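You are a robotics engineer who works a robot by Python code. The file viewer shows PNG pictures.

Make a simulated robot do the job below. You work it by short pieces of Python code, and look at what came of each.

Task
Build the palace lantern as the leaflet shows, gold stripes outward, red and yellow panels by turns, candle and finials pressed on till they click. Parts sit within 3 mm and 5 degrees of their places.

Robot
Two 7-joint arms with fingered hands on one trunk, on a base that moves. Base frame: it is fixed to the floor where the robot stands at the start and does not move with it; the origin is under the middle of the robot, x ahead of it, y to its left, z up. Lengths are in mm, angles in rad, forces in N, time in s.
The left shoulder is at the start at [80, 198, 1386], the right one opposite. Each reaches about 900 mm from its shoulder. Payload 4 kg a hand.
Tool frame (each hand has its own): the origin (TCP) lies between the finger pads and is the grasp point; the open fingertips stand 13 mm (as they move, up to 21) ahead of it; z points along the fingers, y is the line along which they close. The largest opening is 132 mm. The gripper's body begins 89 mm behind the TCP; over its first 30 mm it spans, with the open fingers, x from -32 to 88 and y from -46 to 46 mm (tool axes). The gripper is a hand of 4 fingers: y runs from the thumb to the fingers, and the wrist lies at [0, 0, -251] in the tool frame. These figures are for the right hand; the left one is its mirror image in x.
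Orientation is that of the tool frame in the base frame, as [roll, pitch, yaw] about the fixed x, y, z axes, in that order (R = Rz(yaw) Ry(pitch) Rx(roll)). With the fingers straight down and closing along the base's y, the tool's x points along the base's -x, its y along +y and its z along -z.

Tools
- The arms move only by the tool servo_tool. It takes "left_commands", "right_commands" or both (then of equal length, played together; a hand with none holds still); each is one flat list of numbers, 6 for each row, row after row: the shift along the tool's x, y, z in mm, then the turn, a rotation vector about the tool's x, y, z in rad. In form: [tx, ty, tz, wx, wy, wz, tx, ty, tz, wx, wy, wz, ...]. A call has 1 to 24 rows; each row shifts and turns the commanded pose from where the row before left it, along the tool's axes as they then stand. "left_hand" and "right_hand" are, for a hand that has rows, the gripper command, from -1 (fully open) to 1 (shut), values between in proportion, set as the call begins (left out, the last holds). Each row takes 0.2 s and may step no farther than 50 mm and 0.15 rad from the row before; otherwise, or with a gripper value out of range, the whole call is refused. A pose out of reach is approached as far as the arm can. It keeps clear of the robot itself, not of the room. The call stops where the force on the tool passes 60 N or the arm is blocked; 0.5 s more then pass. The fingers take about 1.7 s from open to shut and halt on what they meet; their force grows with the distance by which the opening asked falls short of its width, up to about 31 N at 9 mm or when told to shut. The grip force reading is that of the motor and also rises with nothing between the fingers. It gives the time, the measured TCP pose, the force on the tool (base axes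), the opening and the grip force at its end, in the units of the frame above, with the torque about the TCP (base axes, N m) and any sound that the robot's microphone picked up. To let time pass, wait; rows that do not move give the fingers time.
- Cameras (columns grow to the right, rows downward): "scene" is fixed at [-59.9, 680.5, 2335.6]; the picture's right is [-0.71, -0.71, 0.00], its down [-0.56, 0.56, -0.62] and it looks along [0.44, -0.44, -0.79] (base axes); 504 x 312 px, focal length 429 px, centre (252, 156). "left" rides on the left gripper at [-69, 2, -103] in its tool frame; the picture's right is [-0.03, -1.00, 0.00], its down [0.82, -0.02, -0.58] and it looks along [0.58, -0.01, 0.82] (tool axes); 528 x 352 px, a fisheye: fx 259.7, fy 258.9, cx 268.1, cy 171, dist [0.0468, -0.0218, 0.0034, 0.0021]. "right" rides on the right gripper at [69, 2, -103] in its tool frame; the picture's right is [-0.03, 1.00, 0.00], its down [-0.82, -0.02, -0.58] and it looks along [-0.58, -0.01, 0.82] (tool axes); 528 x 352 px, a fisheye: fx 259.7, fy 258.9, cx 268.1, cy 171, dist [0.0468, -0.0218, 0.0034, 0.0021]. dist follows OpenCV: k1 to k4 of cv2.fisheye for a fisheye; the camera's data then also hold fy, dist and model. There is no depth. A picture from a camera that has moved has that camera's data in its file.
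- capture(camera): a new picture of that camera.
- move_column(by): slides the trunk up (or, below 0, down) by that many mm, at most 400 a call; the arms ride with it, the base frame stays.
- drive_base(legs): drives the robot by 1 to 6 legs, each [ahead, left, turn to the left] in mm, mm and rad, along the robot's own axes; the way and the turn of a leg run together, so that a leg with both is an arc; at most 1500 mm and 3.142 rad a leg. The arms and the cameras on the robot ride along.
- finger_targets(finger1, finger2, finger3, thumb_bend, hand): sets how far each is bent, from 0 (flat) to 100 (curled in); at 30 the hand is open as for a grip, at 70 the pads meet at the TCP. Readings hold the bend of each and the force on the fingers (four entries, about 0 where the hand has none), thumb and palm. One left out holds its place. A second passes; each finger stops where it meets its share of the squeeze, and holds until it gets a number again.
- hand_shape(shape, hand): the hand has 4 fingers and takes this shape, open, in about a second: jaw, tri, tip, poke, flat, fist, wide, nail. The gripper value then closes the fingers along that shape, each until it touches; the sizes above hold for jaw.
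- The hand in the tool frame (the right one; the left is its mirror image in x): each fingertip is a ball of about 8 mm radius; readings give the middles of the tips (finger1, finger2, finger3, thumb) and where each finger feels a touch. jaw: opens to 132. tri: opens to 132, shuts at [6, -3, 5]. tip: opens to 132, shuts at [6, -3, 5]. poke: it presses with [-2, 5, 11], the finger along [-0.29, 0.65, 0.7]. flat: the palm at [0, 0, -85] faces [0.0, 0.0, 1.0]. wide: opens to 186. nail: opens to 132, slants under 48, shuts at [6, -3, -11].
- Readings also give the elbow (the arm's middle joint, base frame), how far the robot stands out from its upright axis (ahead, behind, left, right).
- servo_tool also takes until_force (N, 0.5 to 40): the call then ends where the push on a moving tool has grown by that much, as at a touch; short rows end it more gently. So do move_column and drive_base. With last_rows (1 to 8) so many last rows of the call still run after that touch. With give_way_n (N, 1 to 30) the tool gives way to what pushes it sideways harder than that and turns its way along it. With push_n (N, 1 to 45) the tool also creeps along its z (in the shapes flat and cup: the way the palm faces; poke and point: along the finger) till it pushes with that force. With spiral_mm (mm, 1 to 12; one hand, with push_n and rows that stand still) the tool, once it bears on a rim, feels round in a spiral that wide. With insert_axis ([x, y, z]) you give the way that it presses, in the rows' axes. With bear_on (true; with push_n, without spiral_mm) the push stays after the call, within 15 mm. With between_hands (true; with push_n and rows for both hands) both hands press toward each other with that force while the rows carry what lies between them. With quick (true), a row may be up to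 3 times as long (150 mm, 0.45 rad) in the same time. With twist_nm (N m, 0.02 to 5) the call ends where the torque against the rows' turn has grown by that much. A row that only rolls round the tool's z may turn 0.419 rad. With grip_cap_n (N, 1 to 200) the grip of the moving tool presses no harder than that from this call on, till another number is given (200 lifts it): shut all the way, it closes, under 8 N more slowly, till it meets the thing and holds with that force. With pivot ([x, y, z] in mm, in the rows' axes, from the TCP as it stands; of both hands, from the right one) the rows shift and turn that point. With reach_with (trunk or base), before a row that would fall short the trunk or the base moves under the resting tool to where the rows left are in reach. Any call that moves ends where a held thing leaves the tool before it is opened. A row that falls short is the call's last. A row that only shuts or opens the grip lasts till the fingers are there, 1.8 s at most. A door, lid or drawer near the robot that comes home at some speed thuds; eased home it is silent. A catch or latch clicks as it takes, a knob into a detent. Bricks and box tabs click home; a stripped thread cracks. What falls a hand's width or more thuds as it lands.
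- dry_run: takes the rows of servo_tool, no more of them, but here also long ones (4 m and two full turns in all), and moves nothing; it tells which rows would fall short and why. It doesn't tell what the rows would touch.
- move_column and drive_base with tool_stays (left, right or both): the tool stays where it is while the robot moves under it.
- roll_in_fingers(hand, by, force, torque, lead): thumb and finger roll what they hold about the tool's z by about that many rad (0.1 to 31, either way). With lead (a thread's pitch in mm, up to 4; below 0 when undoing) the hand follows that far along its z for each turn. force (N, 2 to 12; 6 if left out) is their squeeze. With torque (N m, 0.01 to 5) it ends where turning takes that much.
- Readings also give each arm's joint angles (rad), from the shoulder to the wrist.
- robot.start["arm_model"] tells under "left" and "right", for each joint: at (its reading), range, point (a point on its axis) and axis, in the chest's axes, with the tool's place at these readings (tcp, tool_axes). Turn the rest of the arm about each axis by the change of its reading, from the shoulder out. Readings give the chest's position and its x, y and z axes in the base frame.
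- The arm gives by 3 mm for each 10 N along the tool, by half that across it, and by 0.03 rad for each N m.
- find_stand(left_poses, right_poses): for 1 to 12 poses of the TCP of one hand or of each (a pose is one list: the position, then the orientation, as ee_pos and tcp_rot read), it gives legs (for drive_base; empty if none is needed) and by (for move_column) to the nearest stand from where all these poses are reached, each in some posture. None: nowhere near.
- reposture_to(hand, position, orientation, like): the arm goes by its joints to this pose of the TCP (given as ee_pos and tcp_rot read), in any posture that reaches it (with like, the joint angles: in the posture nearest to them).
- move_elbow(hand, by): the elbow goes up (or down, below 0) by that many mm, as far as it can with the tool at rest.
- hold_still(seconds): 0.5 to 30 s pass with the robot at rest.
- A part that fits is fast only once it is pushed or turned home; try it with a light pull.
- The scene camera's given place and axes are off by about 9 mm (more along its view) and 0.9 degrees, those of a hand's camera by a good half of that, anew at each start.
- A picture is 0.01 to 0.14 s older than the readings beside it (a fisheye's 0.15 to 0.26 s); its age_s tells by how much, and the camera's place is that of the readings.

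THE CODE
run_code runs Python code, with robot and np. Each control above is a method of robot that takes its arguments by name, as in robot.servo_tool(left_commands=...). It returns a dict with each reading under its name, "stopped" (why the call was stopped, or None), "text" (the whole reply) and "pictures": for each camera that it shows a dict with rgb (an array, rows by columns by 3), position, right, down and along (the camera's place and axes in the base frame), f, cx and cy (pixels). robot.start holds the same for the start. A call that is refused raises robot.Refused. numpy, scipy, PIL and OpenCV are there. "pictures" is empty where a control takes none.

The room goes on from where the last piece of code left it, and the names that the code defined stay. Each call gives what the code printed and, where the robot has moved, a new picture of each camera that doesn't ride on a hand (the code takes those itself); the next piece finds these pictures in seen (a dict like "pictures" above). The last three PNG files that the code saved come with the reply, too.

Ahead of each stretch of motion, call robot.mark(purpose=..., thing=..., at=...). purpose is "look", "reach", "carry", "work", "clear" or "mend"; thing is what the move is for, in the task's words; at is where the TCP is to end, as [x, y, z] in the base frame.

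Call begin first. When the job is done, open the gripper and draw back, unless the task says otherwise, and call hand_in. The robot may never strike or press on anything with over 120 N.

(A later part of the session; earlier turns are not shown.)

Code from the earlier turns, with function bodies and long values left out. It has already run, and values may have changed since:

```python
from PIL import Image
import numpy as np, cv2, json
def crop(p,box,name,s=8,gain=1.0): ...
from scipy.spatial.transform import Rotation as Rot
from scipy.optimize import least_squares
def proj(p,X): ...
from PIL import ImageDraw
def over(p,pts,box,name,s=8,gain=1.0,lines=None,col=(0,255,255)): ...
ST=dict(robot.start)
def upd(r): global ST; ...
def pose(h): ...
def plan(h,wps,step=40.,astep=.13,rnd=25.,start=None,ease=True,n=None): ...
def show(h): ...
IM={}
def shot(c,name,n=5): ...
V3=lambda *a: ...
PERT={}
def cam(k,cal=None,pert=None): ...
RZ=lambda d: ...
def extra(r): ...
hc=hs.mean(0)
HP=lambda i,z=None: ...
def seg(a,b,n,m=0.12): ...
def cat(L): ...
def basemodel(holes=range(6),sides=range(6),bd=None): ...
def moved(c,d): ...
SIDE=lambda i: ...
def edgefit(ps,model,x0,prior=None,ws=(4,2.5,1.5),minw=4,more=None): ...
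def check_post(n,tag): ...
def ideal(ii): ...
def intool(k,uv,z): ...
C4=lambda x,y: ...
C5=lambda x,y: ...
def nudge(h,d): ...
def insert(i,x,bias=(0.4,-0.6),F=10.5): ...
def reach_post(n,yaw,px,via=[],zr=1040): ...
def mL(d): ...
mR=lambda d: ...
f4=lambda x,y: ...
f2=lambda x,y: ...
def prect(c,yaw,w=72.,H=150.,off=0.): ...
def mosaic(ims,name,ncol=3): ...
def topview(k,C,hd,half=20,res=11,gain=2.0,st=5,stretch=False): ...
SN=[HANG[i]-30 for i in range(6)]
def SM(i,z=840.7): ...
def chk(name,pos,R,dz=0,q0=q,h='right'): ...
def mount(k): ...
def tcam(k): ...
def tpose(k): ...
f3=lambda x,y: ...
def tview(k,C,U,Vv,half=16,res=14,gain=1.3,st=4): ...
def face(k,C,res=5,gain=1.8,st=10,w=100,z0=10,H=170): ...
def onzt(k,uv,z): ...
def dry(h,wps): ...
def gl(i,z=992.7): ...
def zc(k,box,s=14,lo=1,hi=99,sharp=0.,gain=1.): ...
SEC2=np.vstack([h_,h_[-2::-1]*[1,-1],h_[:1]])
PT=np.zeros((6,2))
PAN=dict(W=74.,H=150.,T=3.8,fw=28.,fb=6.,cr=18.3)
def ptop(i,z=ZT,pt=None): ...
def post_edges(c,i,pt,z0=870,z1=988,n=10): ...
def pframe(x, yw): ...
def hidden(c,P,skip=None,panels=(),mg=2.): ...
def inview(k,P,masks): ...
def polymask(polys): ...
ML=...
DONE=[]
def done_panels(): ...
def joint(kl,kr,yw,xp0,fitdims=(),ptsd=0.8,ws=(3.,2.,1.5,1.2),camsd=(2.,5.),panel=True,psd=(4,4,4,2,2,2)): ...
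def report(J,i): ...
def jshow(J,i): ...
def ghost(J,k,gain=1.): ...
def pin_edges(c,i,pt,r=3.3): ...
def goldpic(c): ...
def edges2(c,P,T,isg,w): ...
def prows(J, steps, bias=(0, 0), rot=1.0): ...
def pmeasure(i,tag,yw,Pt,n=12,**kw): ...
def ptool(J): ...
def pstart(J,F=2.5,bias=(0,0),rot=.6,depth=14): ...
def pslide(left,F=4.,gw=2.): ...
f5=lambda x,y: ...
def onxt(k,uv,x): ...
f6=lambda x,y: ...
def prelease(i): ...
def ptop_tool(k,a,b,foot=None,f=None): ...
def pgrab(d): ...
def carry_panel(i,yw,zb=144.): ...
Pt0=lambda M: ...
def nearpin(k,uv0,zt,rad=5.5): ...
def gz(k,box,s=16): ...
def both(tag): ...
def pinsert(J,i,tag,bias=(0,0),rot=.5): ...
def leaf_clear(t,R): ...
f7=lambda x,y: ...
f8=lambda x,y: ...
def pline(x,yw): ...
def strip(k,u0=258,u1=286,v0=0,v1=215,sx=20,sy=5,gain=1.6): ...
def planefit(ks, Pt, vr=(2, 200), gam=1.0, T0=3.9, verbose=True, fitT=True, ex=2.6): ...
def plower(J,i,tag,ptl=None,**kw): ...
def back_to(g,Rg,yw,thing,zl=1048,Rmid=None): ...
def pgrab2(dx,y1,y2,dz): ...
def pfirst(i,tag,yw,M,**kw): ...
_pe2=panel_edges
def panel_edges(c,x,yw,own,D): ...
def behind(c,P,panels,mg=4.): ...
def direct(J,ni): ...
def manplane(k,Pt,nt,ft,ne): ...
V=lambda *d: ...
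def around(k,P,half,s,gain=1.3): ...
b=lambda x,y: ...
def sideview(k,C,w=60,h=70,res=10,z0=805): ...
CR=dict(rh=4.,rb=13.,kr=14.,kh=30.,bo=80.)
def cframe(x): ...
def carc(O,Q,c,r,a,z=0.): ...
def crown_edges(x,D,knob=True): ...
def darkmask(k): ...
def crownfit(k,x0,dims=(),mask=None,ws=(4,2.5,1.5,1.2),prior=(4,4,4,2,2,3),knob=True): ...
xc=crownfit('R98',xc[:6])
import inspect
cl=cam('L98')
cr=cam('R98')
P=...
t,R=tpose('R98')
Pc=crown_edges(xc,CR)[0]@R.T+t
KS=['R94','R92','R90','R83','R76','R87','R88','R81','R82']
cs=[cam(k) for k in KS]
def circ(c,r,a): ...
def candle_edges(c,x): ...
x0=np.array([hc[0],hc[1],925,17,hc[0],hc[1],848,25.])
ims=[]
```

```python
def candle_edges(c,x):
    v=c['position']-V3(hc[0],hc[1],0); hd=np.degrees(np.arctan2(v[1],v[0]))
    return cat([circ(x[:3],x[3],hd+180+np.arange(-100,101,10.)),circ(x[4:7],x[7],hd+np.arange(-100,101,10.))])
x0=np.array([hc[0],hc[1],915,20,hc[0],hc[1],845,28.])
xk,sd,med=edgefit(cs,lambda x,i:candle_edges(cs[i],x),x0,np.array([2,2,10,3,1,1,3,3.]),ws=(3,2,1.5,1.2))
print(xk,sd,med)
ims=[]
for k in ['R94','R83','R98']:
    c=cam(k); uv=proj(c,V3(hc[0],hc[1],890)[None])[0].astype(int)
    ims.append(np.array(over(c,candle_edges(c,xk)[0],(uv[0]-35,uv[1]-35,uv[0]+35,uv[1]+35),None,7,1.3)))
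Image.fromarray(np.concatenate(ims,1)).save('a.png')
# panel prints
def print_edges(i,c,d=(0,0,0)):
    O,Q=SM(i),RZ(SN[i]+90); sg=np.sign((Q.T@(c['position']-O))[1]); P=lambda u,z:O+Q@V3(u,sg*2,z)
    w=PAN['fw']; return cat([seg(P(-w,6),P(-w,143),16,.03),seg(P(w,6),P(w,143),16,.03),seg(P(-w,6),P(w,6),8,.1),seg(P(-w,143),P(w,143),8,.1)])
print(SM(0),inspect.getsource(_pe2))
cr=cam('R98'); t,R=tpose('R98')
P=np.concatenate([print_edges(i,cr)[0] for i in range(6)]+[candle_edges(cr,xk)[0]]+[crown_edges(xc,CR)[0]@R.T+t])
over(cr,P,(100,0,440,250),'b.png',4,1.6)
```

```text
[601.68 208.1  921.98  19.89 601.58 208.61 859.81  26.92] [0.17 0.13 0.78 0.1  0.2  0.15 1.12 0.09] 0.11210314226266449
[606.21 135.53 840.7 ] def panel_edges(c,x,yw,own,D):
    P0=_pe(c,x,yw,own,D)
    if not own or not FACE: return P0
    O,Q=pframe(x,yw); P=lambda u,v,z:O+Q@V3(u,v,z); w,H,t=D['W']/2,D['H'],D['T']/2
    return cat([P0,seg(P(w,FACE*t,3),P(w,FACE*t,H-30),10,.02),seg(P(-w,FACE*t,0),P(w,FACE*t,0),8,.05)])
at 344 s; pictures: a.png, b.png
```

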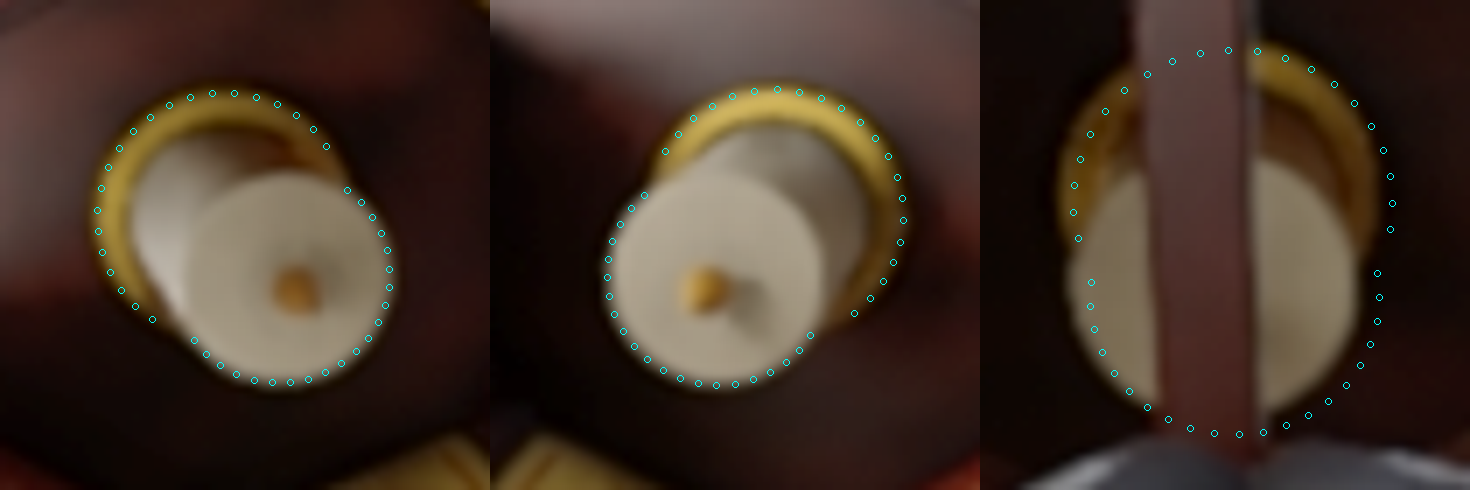

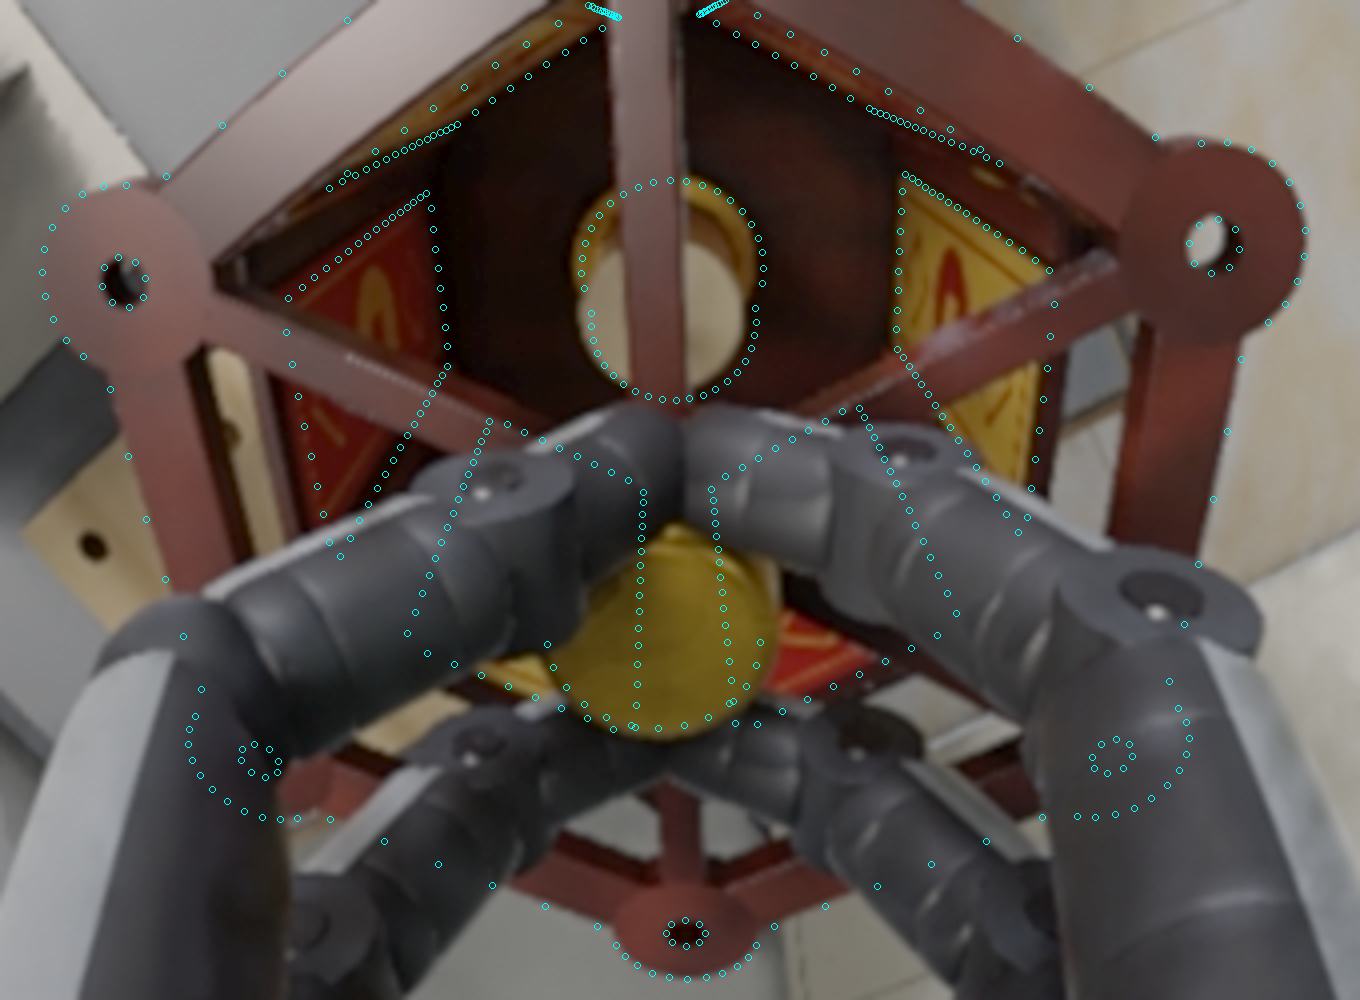

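```python
def crown_side(c,O,Q,th,D=CR):
    # Q: crown axes in world (z down), O: middle of the top face
    v=Q.T@(c['position']-O); L=[]; hv=np.degrees(np.arctan2(v[1],v[0])); e=V3(-v[1],v[0],0); e/=np.linalg.norm(e)
    C=[85*V3(np.cos(np.radians(60*k)),np.sin(np.radians(60*k)),0) for k in range(6)]
    for k in range(6):
        w=v-C[k]; hw=np.degrees(np.arctan2(w[1],w[0])); a=60*k+np.arange(-75,76,15.); ca=np.cos(np.radians(a-hw))
        if (ca>.25).any() and np.cos(np.radians(60*k-hv))>0:
            L.append(carc(O,Q,C[k][:2],D['rb'],a[ca>.25],th)); L.append(carc(O,Q,C[k][:2],D['rb'],a[ca>.25],0))
        if (ca<-.25).any() and np.cos(np.radians(60*k-hv))<0: L.append(carc(O,Q,C[k][:2],D['rb'],a[ca<-.25],0))
        n=V3(np.cos(np.radians(60*k+30)),np.sin(np.radians(60*k+30)),0); ee=V3(-n[1],n[0],0); s=n@(v-n*D['bo'])/np.linalg.norm(v-n*D['bo'])
        if s>.25: L+= [seg(O+Q@(n*D['bo']-ee*27+V3(0,0,z)),O+Q@(n*D['bo']+ee*27+V3(0,0,z)),6,0) for z in(0,th)]
        if s<-.25: L.append(seg(O+Q@(n*D['bo']-ee*27),O+Q@(n*D['bo']+ee*27),6,0))
    ang=[(C[k]-v)@e/np.linalg.norm((C[k]-v)[:2]) for k in range(6)]
    for k,sg in((int(np.argmin(ang)),-1),(int(np.argmax(ang)),1)):
        w=v-C[k]; ek=V3(-w[1],w[0],0); ek/=np.linalg.norm(ek); p=C[k]+sg*D['rb']*ek
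        L.append(seg(O+Q@(p+V3(0,0,1.5)),O+Q@(p+V3(0,0,th-1.5)),8,0))
    return cat(L)
def crownmask(k,x):
    c=tcam(k); O,Q=cframe(x); m=np.zeros((352,528),np.uint8)
    def poly(P):
        uv=proj(c,O+np.array(P)@Q.T); cv2.fillConvexPoly(m,cv2.convexHull(uv.round().astype(np.int32)),1)
    for j in range(6):
        a=np.radians(60*j); u=V3(np.cos(a),np.sin(a),0); e=V3(-u[1],u[0],0); b=np.radians(np.arange(0,360,20))
        poly([85*u+V3(14*np.cos(t),14*np.sin(t),z) for t in b for z in(0,8)])
        for r in range(0,80,10): poly([rr*u+s*4.5*e+V3(0,0,z) for rr in(r,r+10) for s in(1,-1) for z in(0,8)])
        n=V3(np.cos(a+np.pi/6),np.sin(a+np.pi/6),0); e=V3(-n[1],n[0],0)
        for r in range(-40,40,10): poly([nn*n+rr*e+V3(0,0,z) for rr in(r,r+10) for nn in(66.5,80.5) for z in(0,8)])
    return m
import cv2
def FM():
    m=np.zeros((352,528),np.uint8); cv2.fillPoly(m,[np.array([(262,99),(280,99),(335,106),(350,114),(378,135),(420,148),(470,300),(528,300),(528,352),(0,352),(0,300),(75,280),(120,150),(150,145),(200,112),(232,110)],np.int32)],1); return m
FMC=FM()
def crownjoint(kl,kr,xc0,th0=8.,ws=(3.,2.,1.5,1.2),ptsd=.6):
    c0=[cam(kl),cam(kr)]; tc=tcam(kr); ax=lambda c:np.array([c['right'],c['down'],c['along']]).T
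    x0=np.r_[np.zeros(24),xc0,th0]; sd=np.r_[[2.]*3,[5.]*3,[3.]*3,[8.]*3,[ptsd]*12,[1.,1,1,.6,.6,.6],1.]
    cs=lambda x:[moved(c0[0],x[:6]),moved(c0[1],x[6:12])]
    def tp(x):
        c=cs(x)[1]; R=ax(c)@ax(tc).T; return c['position']-R@tc['position'],R
    def cw(x):
        t,R=tp(x); O,Q=cframe(x[24:30]); return t+R@O,R@Q
    cm=cv2.dilate(crownmask(kr,xc0),np.ones((5,5),np.uint8))|FMC; dm=darkmask(kr)
    side0=crown_side(c0[0],*cw(x0),th0); O0,Q0=cw(x0); S0=((side0[0]-O0)@Q0,side0[1]@Q0)
    def parts(x,j):
        c=c0[j]; pt=PT+x[12:24].reshape(6,2)
        if j==0:
            O,Q=cw(x); P=S0[0].copy(); P[:,2]*=x[30]/th0
            return [('base',None,basemodel((),range(6)))]+[('pin',i,pin_edges(c,i,pt)) for i in range(6)]+[('post',i,post_edges(c,i,pt)) for i in range(6)]+[('crown',None,(O+P@Q.T,S0[1]@Q.T))]
        t,R=tp(x); P,T=crown_edges(x[24:30],CR,False)
        far=[i for i in range(6) if abs(((RZ(SN[i]+90)).T@(c['position']-SM(i)))[1])>45]
        return [('candle',None,candle_edges(c,xk))]+[('print',i,print_edges(i,c)) for i in far]+[('crown',None,(P@R.T+t,T@R.T))]
    vis=[];wts=[];isg=[]
    for j,k in enumerate((kl,kr)):
        v=[];wt=[];gg=[]
        for n,i,(P,T) in parts(x0,j):
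            if j==0:
                a=inview(k,P,ML)
                if n!='crown':
                    a&=~hidden(c0[j],P,i,done_panels())
                    if n=='post': a&=~behind(c0[j],P,done_panels())
                    if n=='pin':
                        hull=cv2.convexHull(proj(c0[0],side0[0]).astype(np.float32)); a&=np.array([cv2.pointPolygonTest(hull,tuple(map(float,q)),True)<-2 for q in proj(c0[0],P)])
            else: a=inview(k,P,dm if n=='crown' else cm)
            v.append(a); gg.append(np.full(len(P),n=='pin')); wt.append(np.full(len(P),{'base':.5,'pin':1.,'post':.6,'crown':.8,'candle':1.,'print':.4}[n]))
        vis.append(np.concatenate(v)); wts.append(np.concatenate(wt)[vis[-1]]); isg.append(np.concatenate(gg)[vis[-1]])
    def model(x,j): P,T=cat([p[2] for p in parts(x,j)]); return P[vis[j]],T[vis[j]]
    x=x0.copy()
    for w in ws:
        E=[edges2(c,*model(x,j),isg[j],w) for j,c in enumerate(cs(x))]; sc=max(1.,w/1.3)
        def f(x):
            r=np.concatenate([((proj(c,model(x,j)[0])-e[0])*e[1]).sum(1)*(e[2]>3)*np.minimum(1,e[2]/12)/.3*wts[j] for j,(c,e) in enumerate(zip(cs(x),E))])
            f.m=np.median(np.abs(r))*.3
            return np.r_[np.sign(r)*np.sqrt(np.log1p((r/(1.5*sc))**2))*1.5*sc*.7,(x-x0)/sd]
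        s=least_squares(f,x,max_nfev=12); x=s.x
    f(x); O,Q=cw(x); pt=PT+x[12:24].reshape(6,2)
    over(cs(x)[0],model(x,0)[0],(160,140,350,290),'a.png',6,1.8); over(cs(x)[1],model(x,1)[0],(100,0,440,250),'b.png',4,1.6)
    for k,d in zip((kl,kr),(x[:6],x[6:12])): PERT[k]=PERT.get(k,np.zeros(6))+np.r_[d[:3],d[3:]/1000]
    print('med',round(f.m,2),'dL',x[:6],'dR',x[6:12],'xc',x[24:30],'th',x[30].round(2))
    H=np.array([O+Q@V3(85*np.cos(np.radians(60*k)),85*np.sin(np.radians(60*k)),x[30]) for k in range(6)])
    for i in range(6):
        h=H[np.linalg.norm((H-HP(i))[:,:2],axis=1).argmin()]; print(i,'hole - pin top',h-ptop(i,1013,pt),'pt',pt[i])
    print('centre',O,'down',Q[:,2],'x heading',np.degrees(np.arctan2(Q[1,0],Q[0,0])).round(2))
    return dict(O=O,Q=Q,xc=x[24:30],th=x[30],pt=pt,tp=tp(x))
J=crownjoint('L98','R98',xc)
```

```text
med 0.2 dL [-0.56  1.94 -0.2   1.33 -0.26 -1.1 ] dR [-0.21  3.52  0.27 -3.75  2.35  6.27] xc [ 0.98 -2.2  25.77 -1.76 -0.3  -0.84] th 7.97
0 hole - pin top [-0.48  0.3  13.26] pt [-0.58 -0.25]
1 hole - pin top [-0.68 -0.8  16.37] pt [-0.32  0.04]
2 hole - pin top [-0.89 -1.09 19.59] pt [-0.65 -0.1 ]
3 hole - pin top [-1.48 -1.23 19.72] pt [-0.71  0.33]
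4 hole - pin top [-2.31  0.1  16.61] pt [-0.06 -0.15]
5 hole - pin top [-1.87  0.69 13.39] pt [ 0.05 -0.28]
centre [ 601.58  208.49 1037.45] down [-0.04  0.02 -1.  ] x heading -116.99
at 344 s; pictures: a.png, b.png
```

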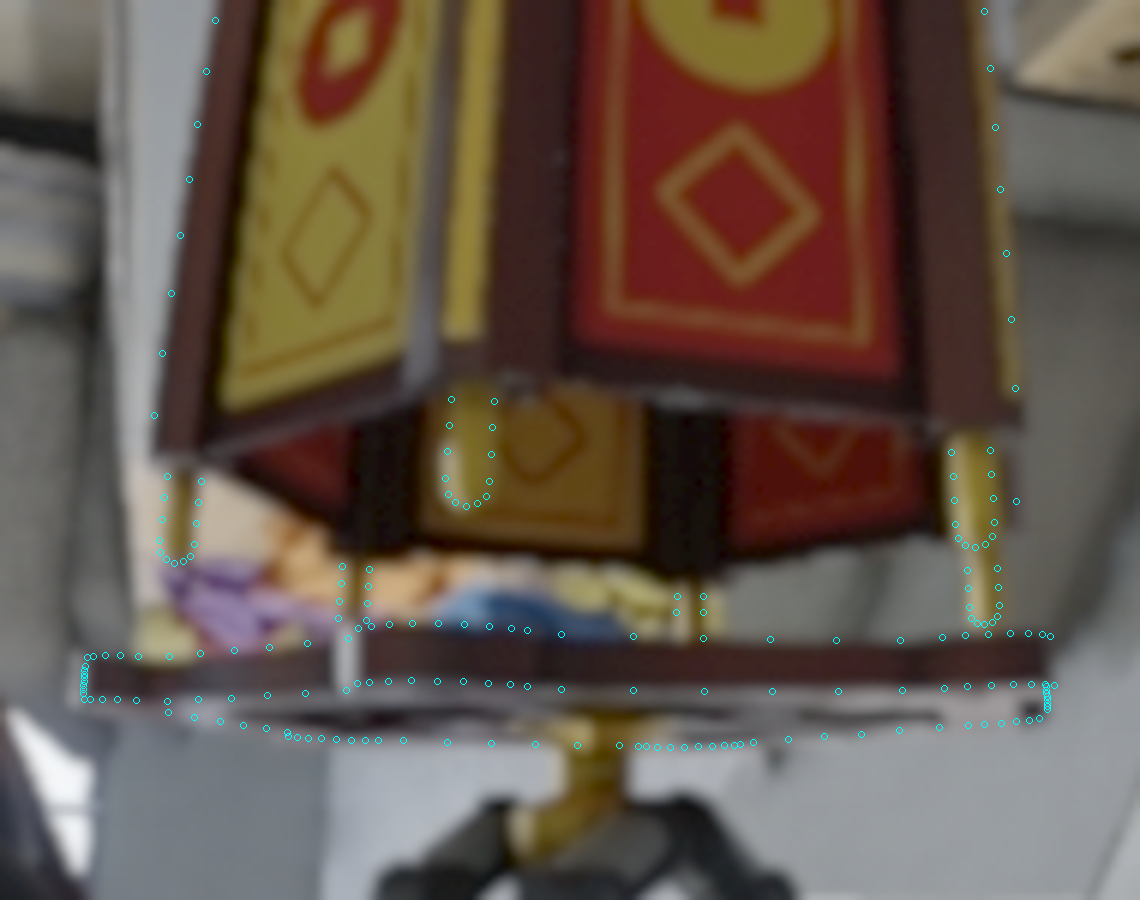

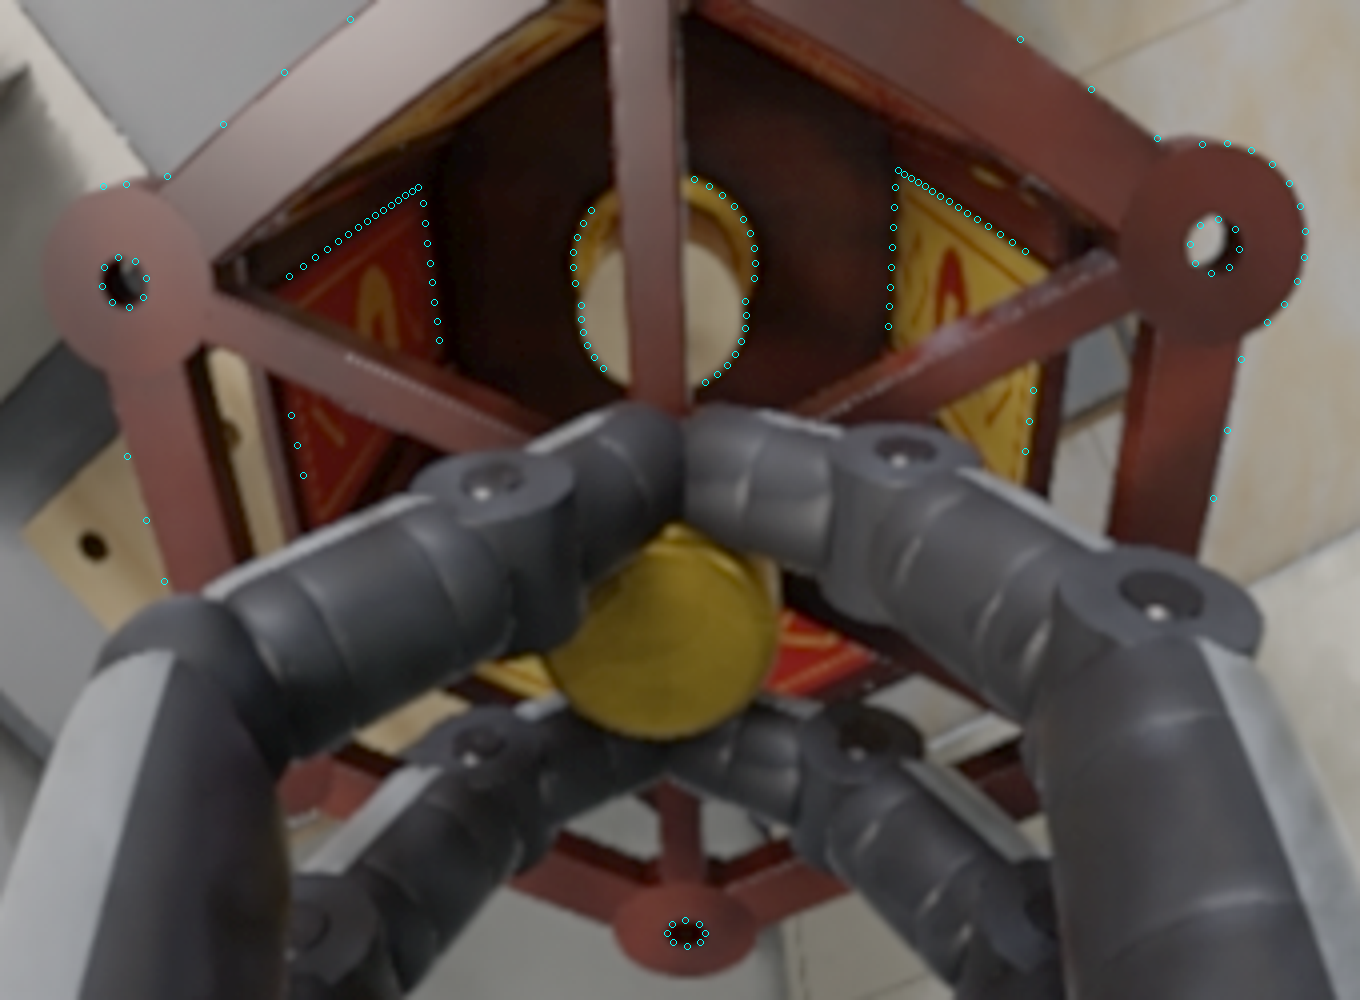

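```python
def crownmove(J,gap,n=3,ctr=None,**kw):
    t,R=J['tp']; O,Q=cframe(J['xc']); c=hc[:2]+J['pt'].mean(0) if ctr is None else ctr
    hd=np.radians(-117.5); Qs=np.array([[np.cos(hd),np.sin(hd),0],[np.sin(hd),-np.cos(hd),0],[0,0,-1.]]).T
    Os=V3(c[0],c[1],1013+gap+J['th']); Rn=Qs@Q.T; tn=Os-Rn@O
    rows,_,_=plan('right',[(tn,Rn)],start=(t,R),n=n,ease=False); print(tn-t,np.degrees(Rot.from_matrix(R.T@Rn).as_rotvec()),rows)
    return rows
rows=crownmove(J,5.)
robot.mark(purpose='carry',thing='crown',at=[602,209,1026])
r=upd(robot.servo_tool(right_commands=[float(v) for v in rows.ravel()]+[0.]*6)); extra(r); show('right')
shot('right','R99'); shot('left','L99')
PERT['L99']=PERT['L98'].copy(); PERT['R99']=PERT['R98'].copy()
J=crownjoint('L99','R99',J['xc'])
```

```text
[  0.09   1.07 -11.59] [2.46 0.05 0.52] [[-0.34  0.09  3.86  0.01  0.    0.  ]
 [-0.35  0.15  3.86  0.01  0.    0.  ]
 [-0.35  0.21  3.86  0.01  0.    0.  ]]
right pos [ 599.9  210.8 1047.9] rot [-3.102, -0.005, -2.071] F [0.4, -0.6, -0.7] T [0.0, -0.03, -0.05] open 5.8 grip 19.9 q [-0.934, 0.476, 0.845, 0.559, 2.189, 2.4, 0.59] chest z 1398.9 t 345.2
med 0.19 dL [-0.62  2.78  0.42 -3.55 -1.09  2.35] dR [-0.3  -0.23 -1.01  0.26 -0.68 -3.67] xc [ 1.03 -2.42 25.72 -2.14 -0.22 -0.86] th 8.23
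0 hole - pin top [-1.1  -1.01  2.8 ] pt [-0.21 -0.1 ]
1 hole - pin top [-1.47 -0.89  3.68] pt [0.11 0.11]
2 hole - pin top [ 0.14 -0.4   4.19] pt [-1.05 -0.16]
3 hole - pin top [ 0.09 -1.23  3.82] pt [-0.72  0.43]
4 hole - pin top [-1.27 -1.13  2.94] pt [0.48 0.03]
5 hole - pin top [-0.66 -0.76  2.43] pt [-0.32 -0.46]
centre [ 602.04  208.13 1024.54] down [-0.01  0.   -1.  ] x heading -117.73
at 345 s; pictures: scene, a.png, b.png
```

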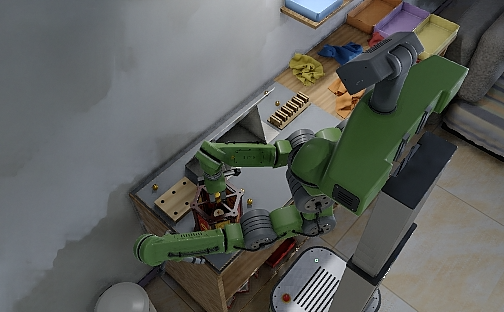

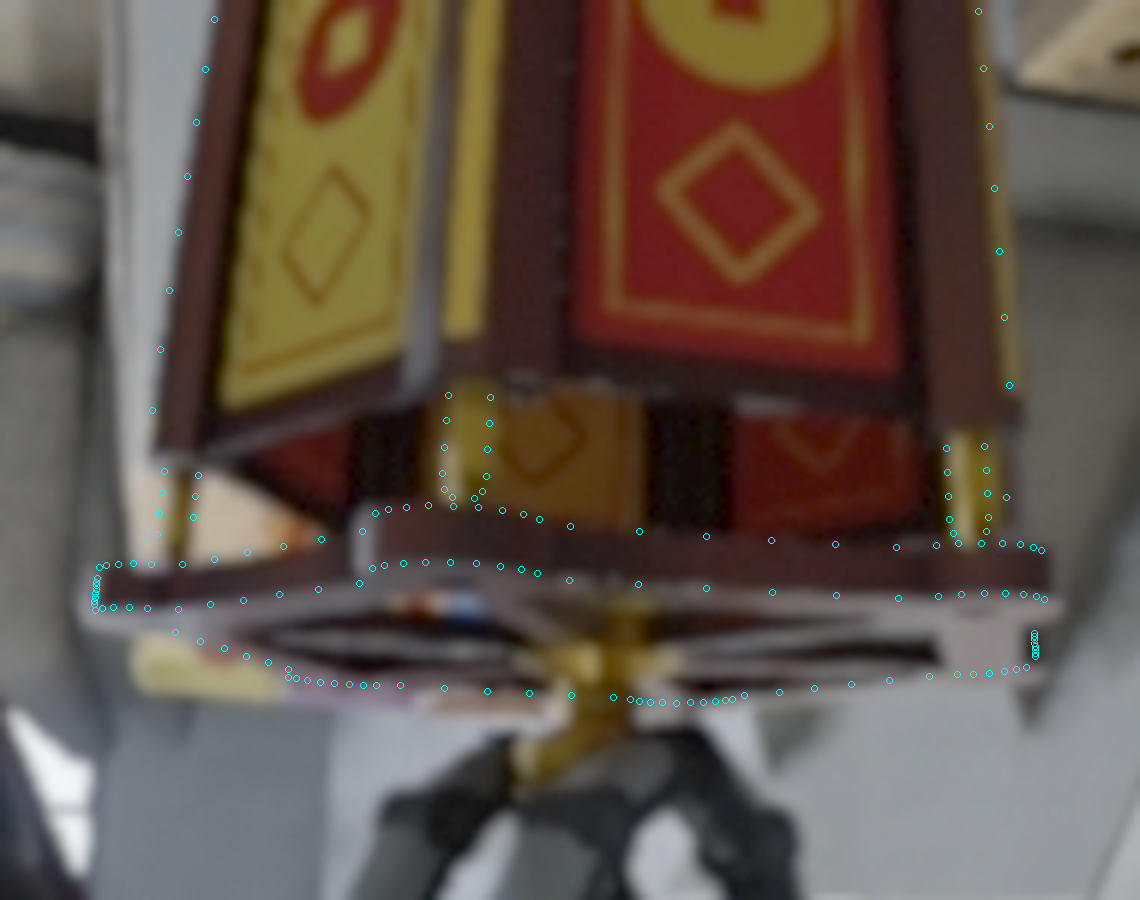

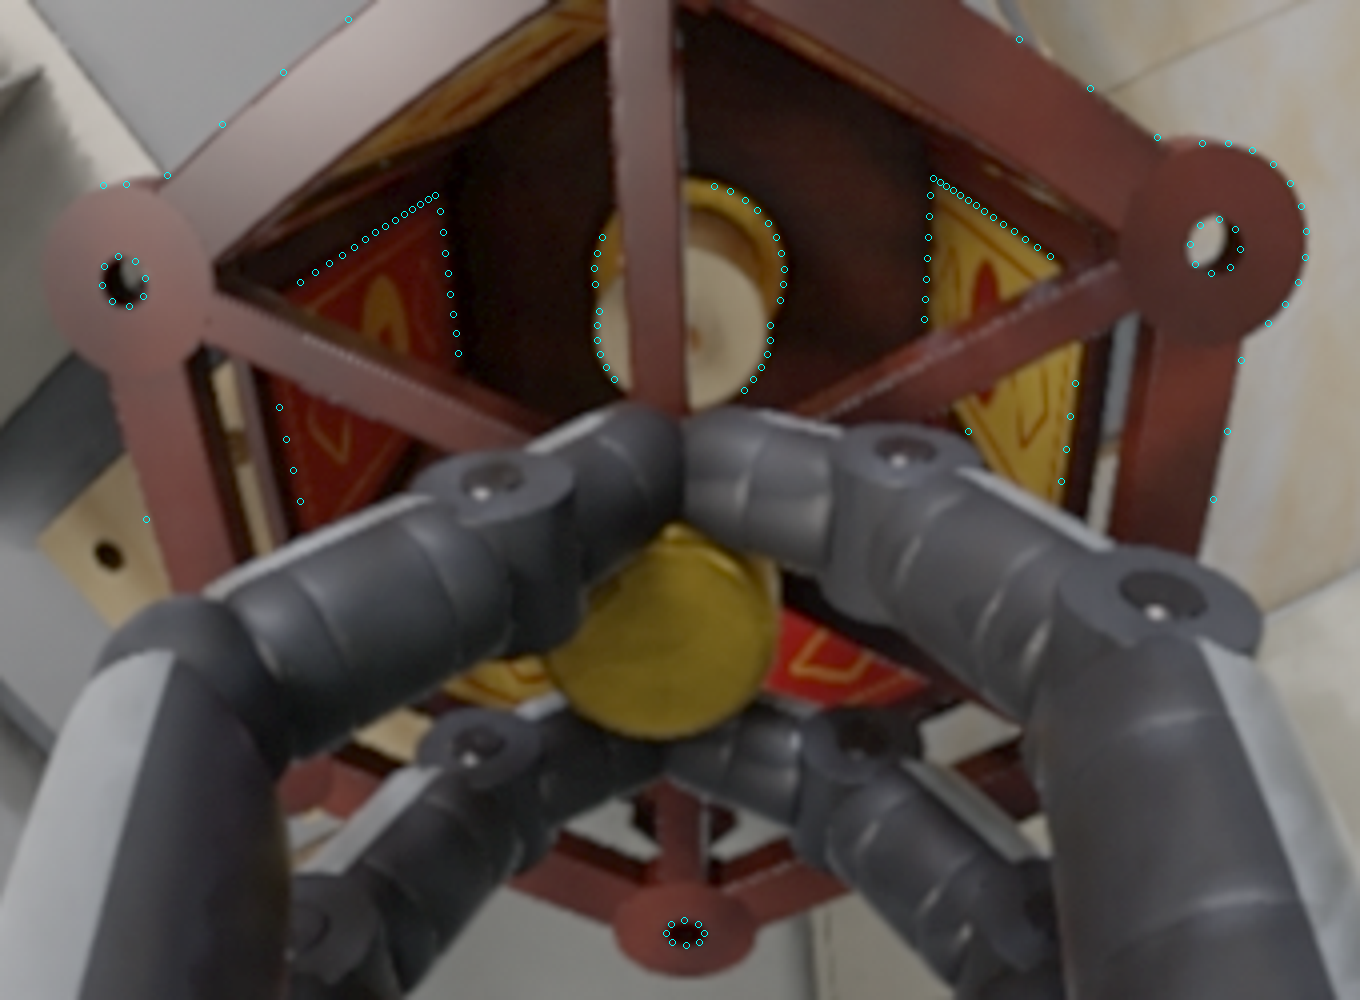

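```python
t,R=J['tp']
D=[V3(.7,.9,-1.5)]+[V3(0,0,-2.)]*4+[V3(0,0,-3.)]*6
rows=np.array([np.r_[R.T@d,0,0,0] for d in D]); print(rows.sum(0))
robot.mark(purpose='carry',thing='crown',at=[601,211,1024])
r=upd(robot.servo_tool(right_commands=[float(v) for v in rows.ravel()],until_force=5)); extra(r); show('right'); print(r['text'][:300])
shot('right','R100'); shot('left','L100')
crop(cam('L100'),(160,140,350,290),'a.png',6,1.8); crop(cam('R100'),(100,0,440,250),'b.png',4,1.6)
```

```text
[-1.35  0.59 27.48  0.    0.    0.  ]
STOPPED: stopped in row 11 (right hand): the force on the tool changed by as much as was asked; the commanded pose now lies on the row's line, as far along as the tool got
{'stopped in row 11 (right hand)': "the force on the tool changed by as much as was asked; the commanded pose now lies on the row's line, as far along as the tool got"} []
right pos [ 599.7  213.5 1026.3] rot [-3.1, -0.005, -2.07] F [0.2, 0.3, 1.9] T [0.07, -0.05, 0.02] open 5.7 grip 20.2 q [-0.935, 0.487, 0.766, 0.588, 2.236, 2.332, 0.642] chest z 1398.8 t 348.1
clock: 348.1
left_ee_pos: [549.6, 402.1, 1004.5]
left_tcp_rot: [3.138, -0.522, -1.255]
left_force: [0.0, 0.8, 1.1]
left_torque: [0.0, -0.01, 0.02]
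left_opening: 132.1
left_finger_force: 0.0
left_shape: jaw
left_bend: [30.0, 30.0, 30.0, 30.0]
left_finger forces: [0.0, 0.1, 0.0, 0.1, 0.0, 0.0]
left_fi
at 348 s; pictures: scene, a.png, b.png
```

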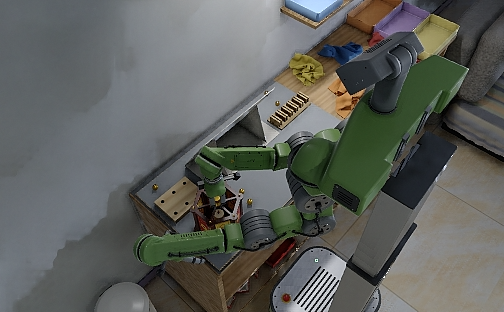

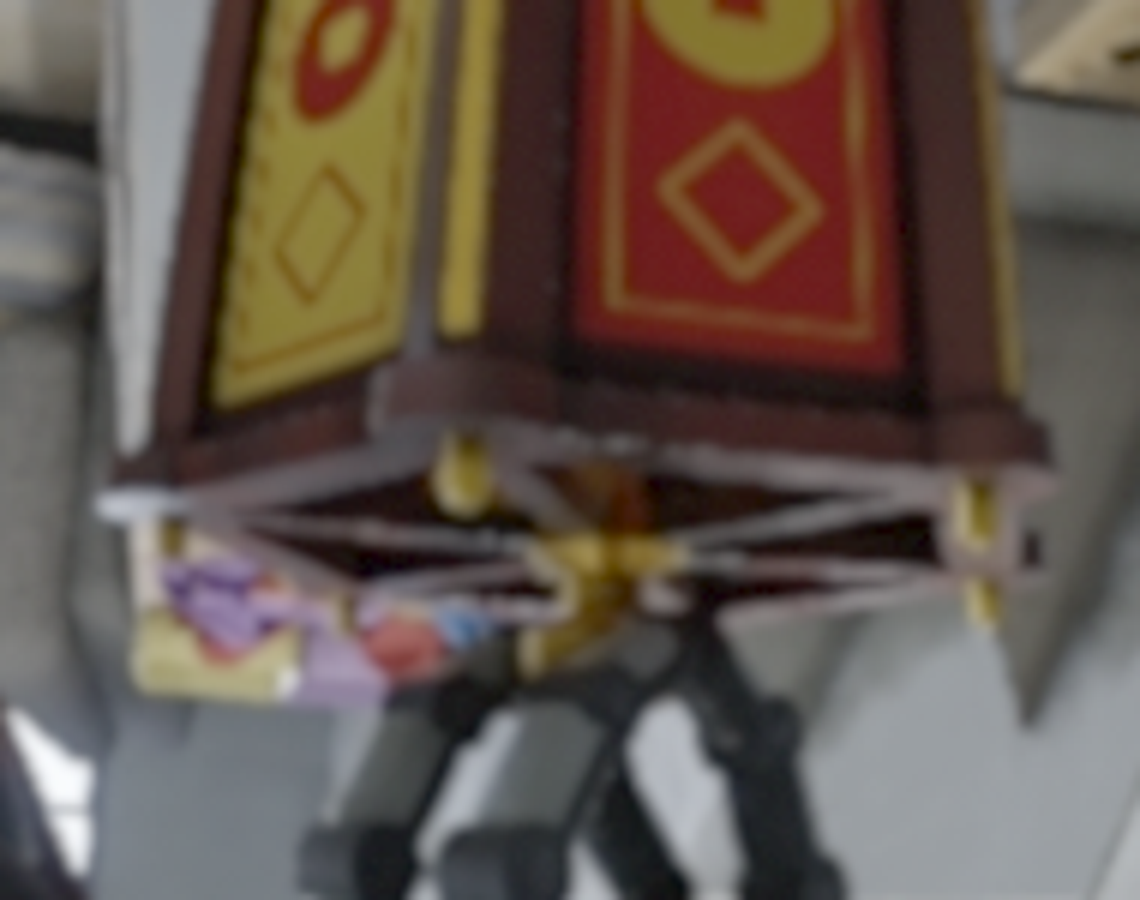

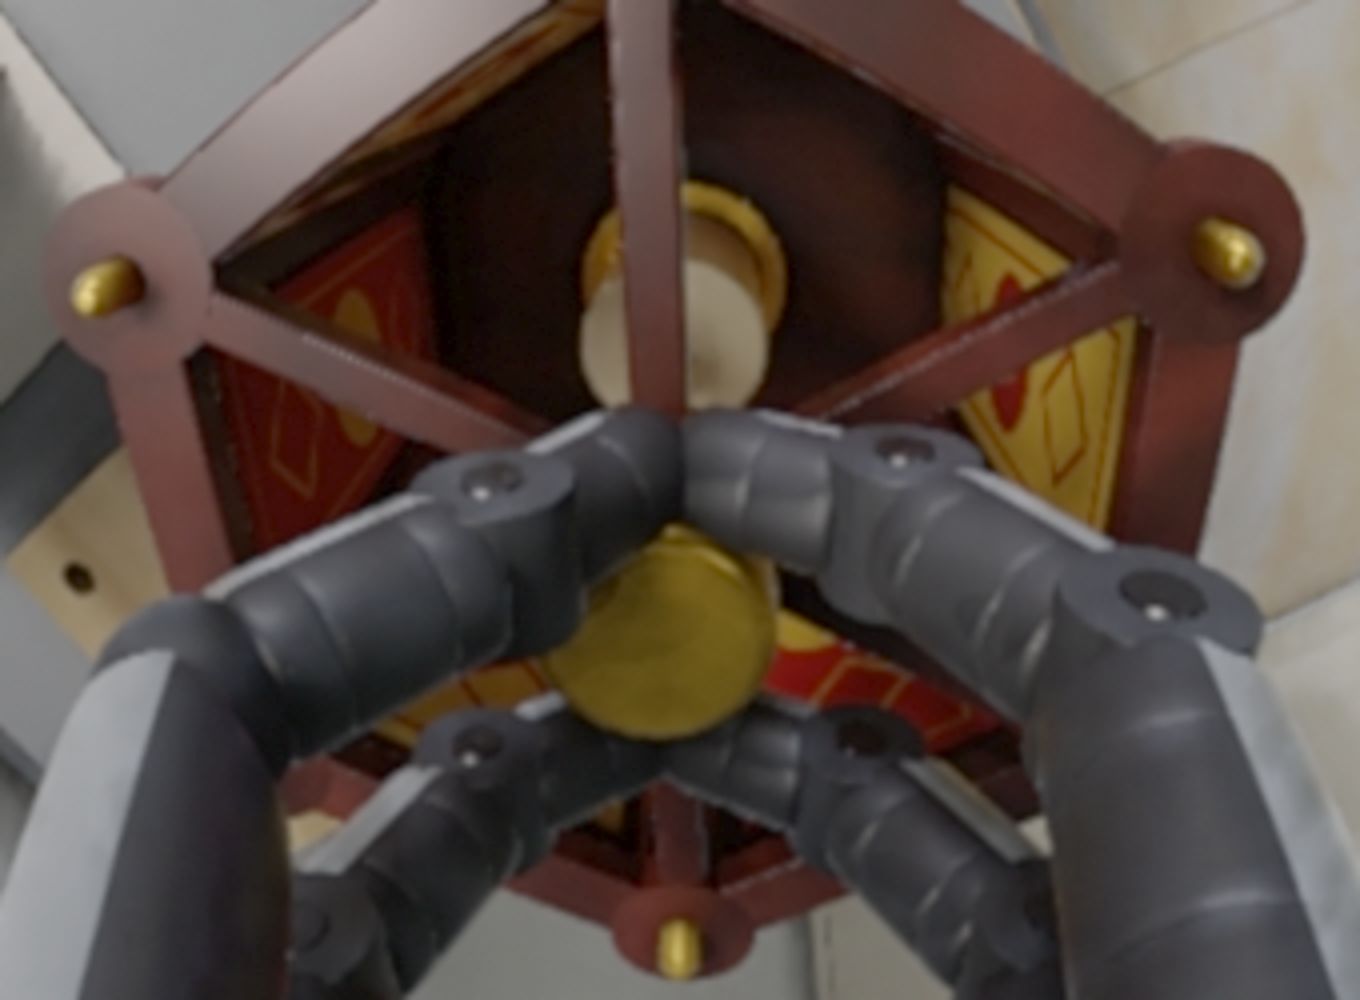

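```python
PERT['L100']=PERT['L99'].copy(); PERT['R100']=PERT['R99'].copy()
J2=crownjoint('L100','R100',J['xc'])
print(ST.keys()); print({k:ST[k] for k in ST if k.startswith('right')})
```

```text
med 0.21 dL [ 1.01 -2.02 -0.94  0.43 -0.08 -0.56] dR [-1.14 -1.6  -1.1   0.23 -1.84 -3.46] xc [ 1.02 -2.91 25.78 -2.56 -0.43 -0.76] th 8.58
0 hole - pin top [ -1.3    0.76 -21.  ] pt [-0.21 -0.1 ]
1 hole - pin top [ -0.98   1.57 -19.97] pt [-0.51 -0.08]
2 hole - pin top [ -0.43   2.1  -18.75] pt [-0.36 -0.16]
3 hole - pin top [  0.21   0.84 -18.57] pt [-0.27  0.6 ]
4 hole - pin top [  0.34   1.29 -19.61] pt [-0.36 -0.53]
5 hole - pin top [ -1.66   0.03 -20.82] pt [0.77 0.19]
centre [ 602.29  210.07 1001.79] down [-0.01  0.01 -1.  ] x heading -118.06
dict_keys(['stopped', 'text', 'clock', 'left_ee_pos', 'left_tcp_rot', 'left_force', 'left_torque', 'left_opening', 'left_finger_force', 'left_shape', 'left_bend', 'left_finger forces', 'left_fingertips', 'left_joint angles', 'left_elbow', 'right_ee_pos', 'right_tcp_rot', 'right_force', 'right_torque', 'right_opening', 'right_finger_force', 'right_shape', 'right_bend', 'right_finger forces', 'right_fingertips', 'right_joint angles', 'right_elbow', 'trunk travel left (down, up)', 'robot x, y, heading', 'stands out', 'chest position', 'chest axes', 'pictures', 'arm_model', "left joints allow a turn about the tool's z of", 'right hand out of reach, approached as far as the arm can', "right joints allow a turn about the tool's z of", 'left_mean force', 'right_mean force', 'right_touch', 'heard', 'a touch in row 10; it went on from row 11', 'left_touch', 'stopped in row 9 (left hand)', 'stopped in row 7 (left hand)', 'stopped in row 17 (left hand)', 'left hand out of reach, approached as far as the arm can', 'stopped in row 14 (right hand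)', 'stopped in row 15 (right hand)', 'stopped in row 7 (right hand)', 'stopped in row 4 (right hand)', 'stopped in row 3 (right hand)', 'stopped in row 11 (right hand)'])
{'right_ee_pos': [599.7, 213.5, 1026.3], 'right_tcp_rot': [-3.1, -0.005, -2.07], 'right_force': [0.2, 0.3, 1.9], 'right_torque': [0.07, -0.05, 0.02], 'right_opening': 5.7, 'right_finger_force': 20.2, 'right_shape': 'jaw', 'right_bend': [72.0, 73.0, 71.0, 69.0], 'right_finger forces': [33.1, 0.1, 26.6, 0.1, 0.0, 0.1], 'right_fingertips': [[18.2, 5.0, 3.0], [-18.5, 3.2, 1.9], [-18.0, -6.5, 3.8], [19.2, -5.4, 1.5]], 'right_joint angles': [-0.935, 0.487, 0.766, 0.588, 2.236, 2.332, 0.642], 'right_elbow': [427.8, -42.0, 1232.0], 'right hand out of reach, approached as far as the arm can': 'row 1 (row 1: joint 3, 6 at its end (1 is at the shoulder); short by 9.0 mm and 0.035 rad)', "right joints allow a turn about the tool's z of": [2.618, -3.84], 'right_mean force': [0.0, 0.05, 0.07], 'right_touch': [[16.2, 1.6, 3.2], None, [-15.3, -2.9, 2.9], None]}
at 348 s; pictures: a.png, b.png
```

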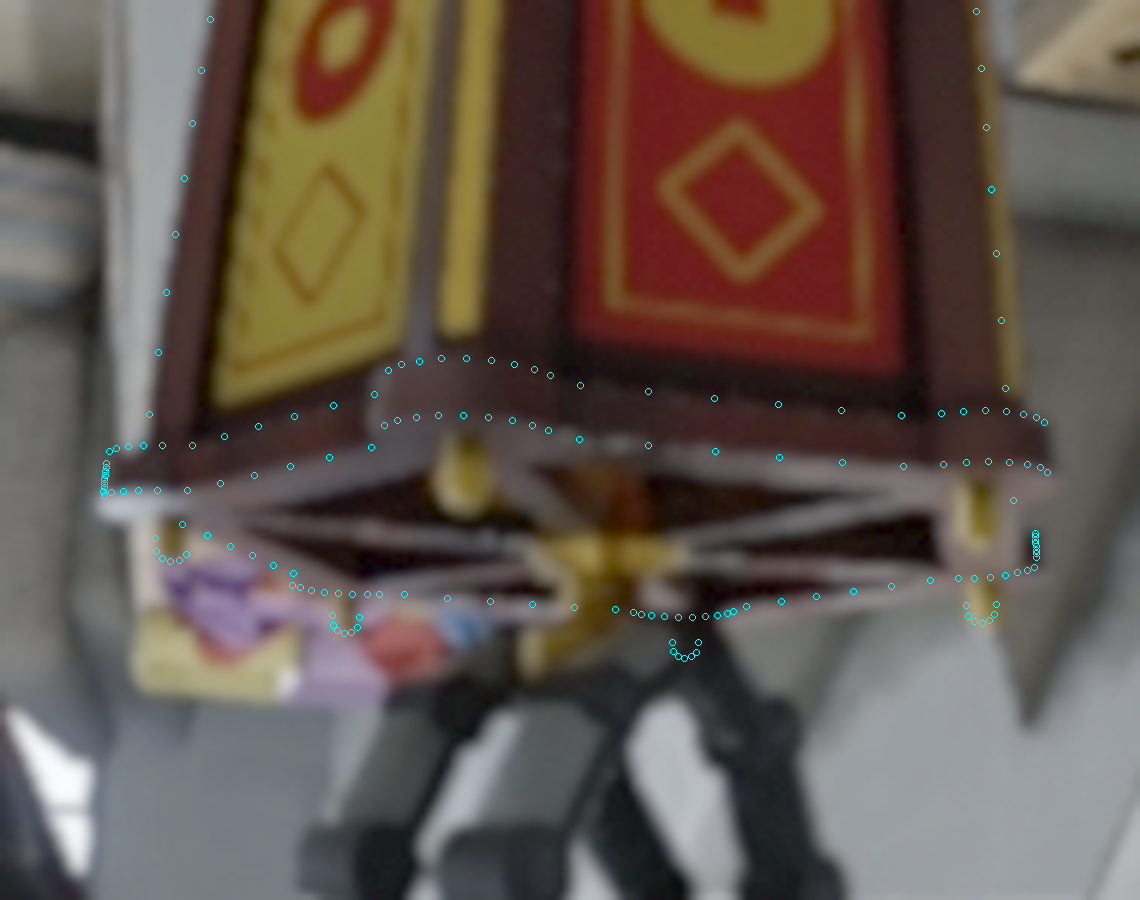

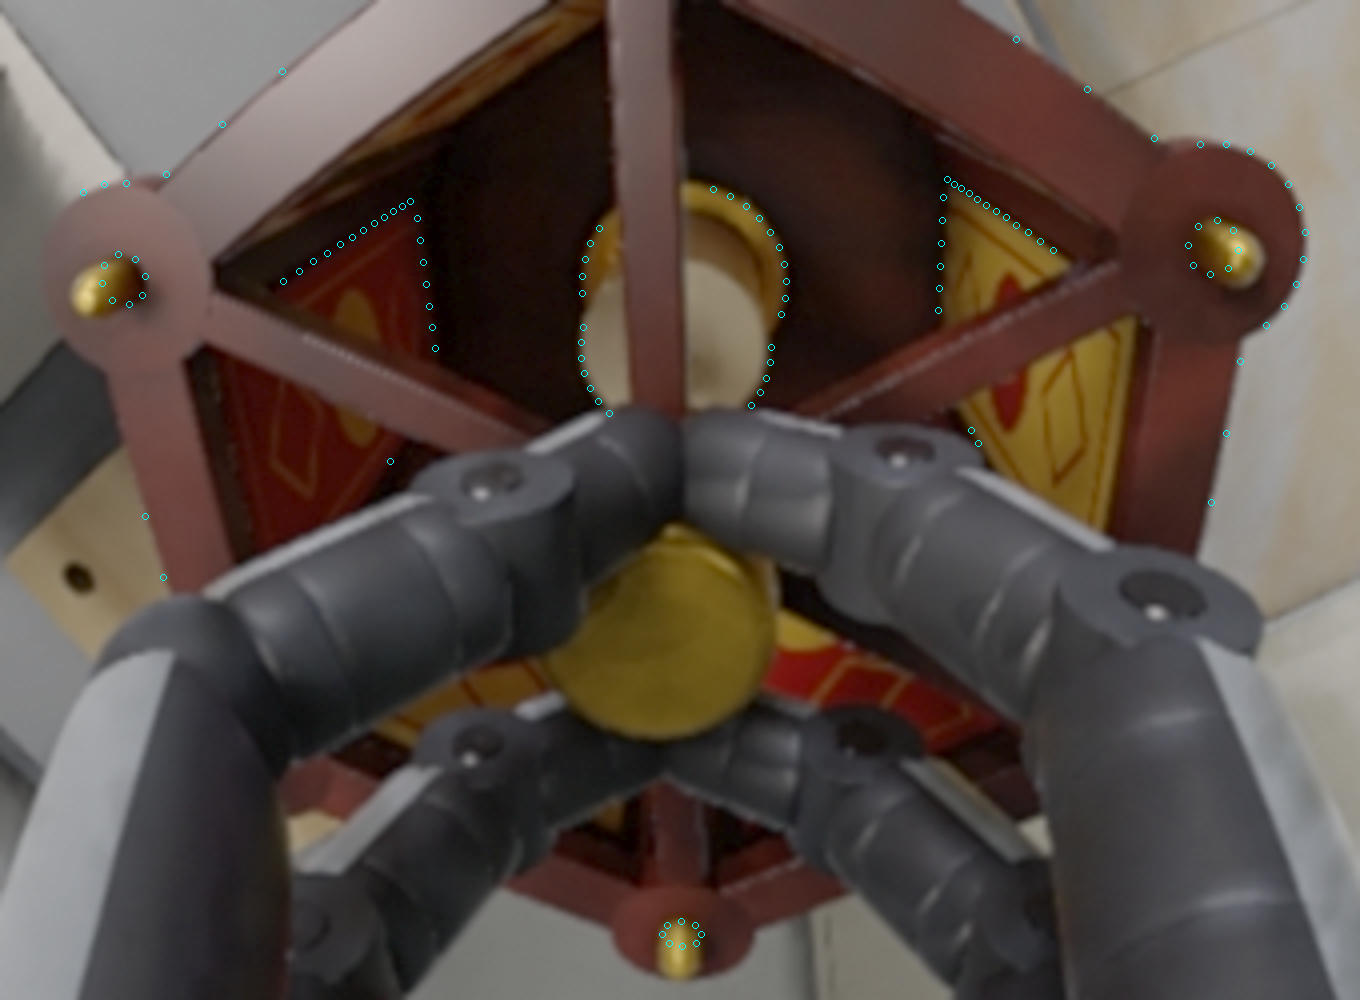

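```python
FIN=dict(fa=V3(655,41,822),fb=V3(596.5,52,822),fc=V3(599.5,-289,822),fd=V3(930,281,822),fe=V3(980,-446.5,822),ff=V3(895,-433.5,822))
L=[]
for k in IM:
    try: c=cam(k)
    except Exception as e: continue
    if c.get('model')!='fisheye': continue
    for n,p in FIN.items():
        uv=proj(c,p[None])[0]; d=np.linalg.norm(p-c['position'])
        if 25<uv[0]<500 and 15<uv[1]<290 and (p-c['position'])@c['along']>0: L.append((d,k,n,uv))
L.sort(key=lambda a:a[0]); ims=[]
for d,k,n,uv in L[:24]:
    c=cam(k); u=uv.round().astype(int); a=Image.fromarray((255*(c['rgb']/255.)**(1/1.4)).astype(np.uint8)).crop((u[0]-22,u[1]-22,u[0]+22,u[1]+22)).resize((220,220),Image.BICUBIC)
    v=FIN[n]-c['position']; ImageDraw.Draw(a).text((2,2),f'{k} {n} d{d:.0f} el{np.degrees(np.arcsin(-v[2]/d)):.0f}',fill=(0,255,255)); ims.append(np.array(a))
Image.fromarray(np.concatenate([np.concatenate(ims[i:i+6],1) for i in range(0,24,6)],0)).save('a.png')
print(list(IM.keys())[:40])
```

```text
['L1', 'S1', 'L2', 'R2', 'L3', 'R3', 'L4', 'R4', 'S0', 'L0', 'R0', 'L5', 'R5', 'S5', 'L6', 'R6', 'R7', 'L7', 'S7', 'R7b', 'R8', 'R9', 'R10', 'R11', 'R12', 'L12', 'R13', 'L13', 'R14', 'L14', 'R15', 'R16', 'L16', 'R17', 'L17', 'R18', 'L18', 'L19', 'L20', 'L21']
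at 348 s; pictures: a.png
```

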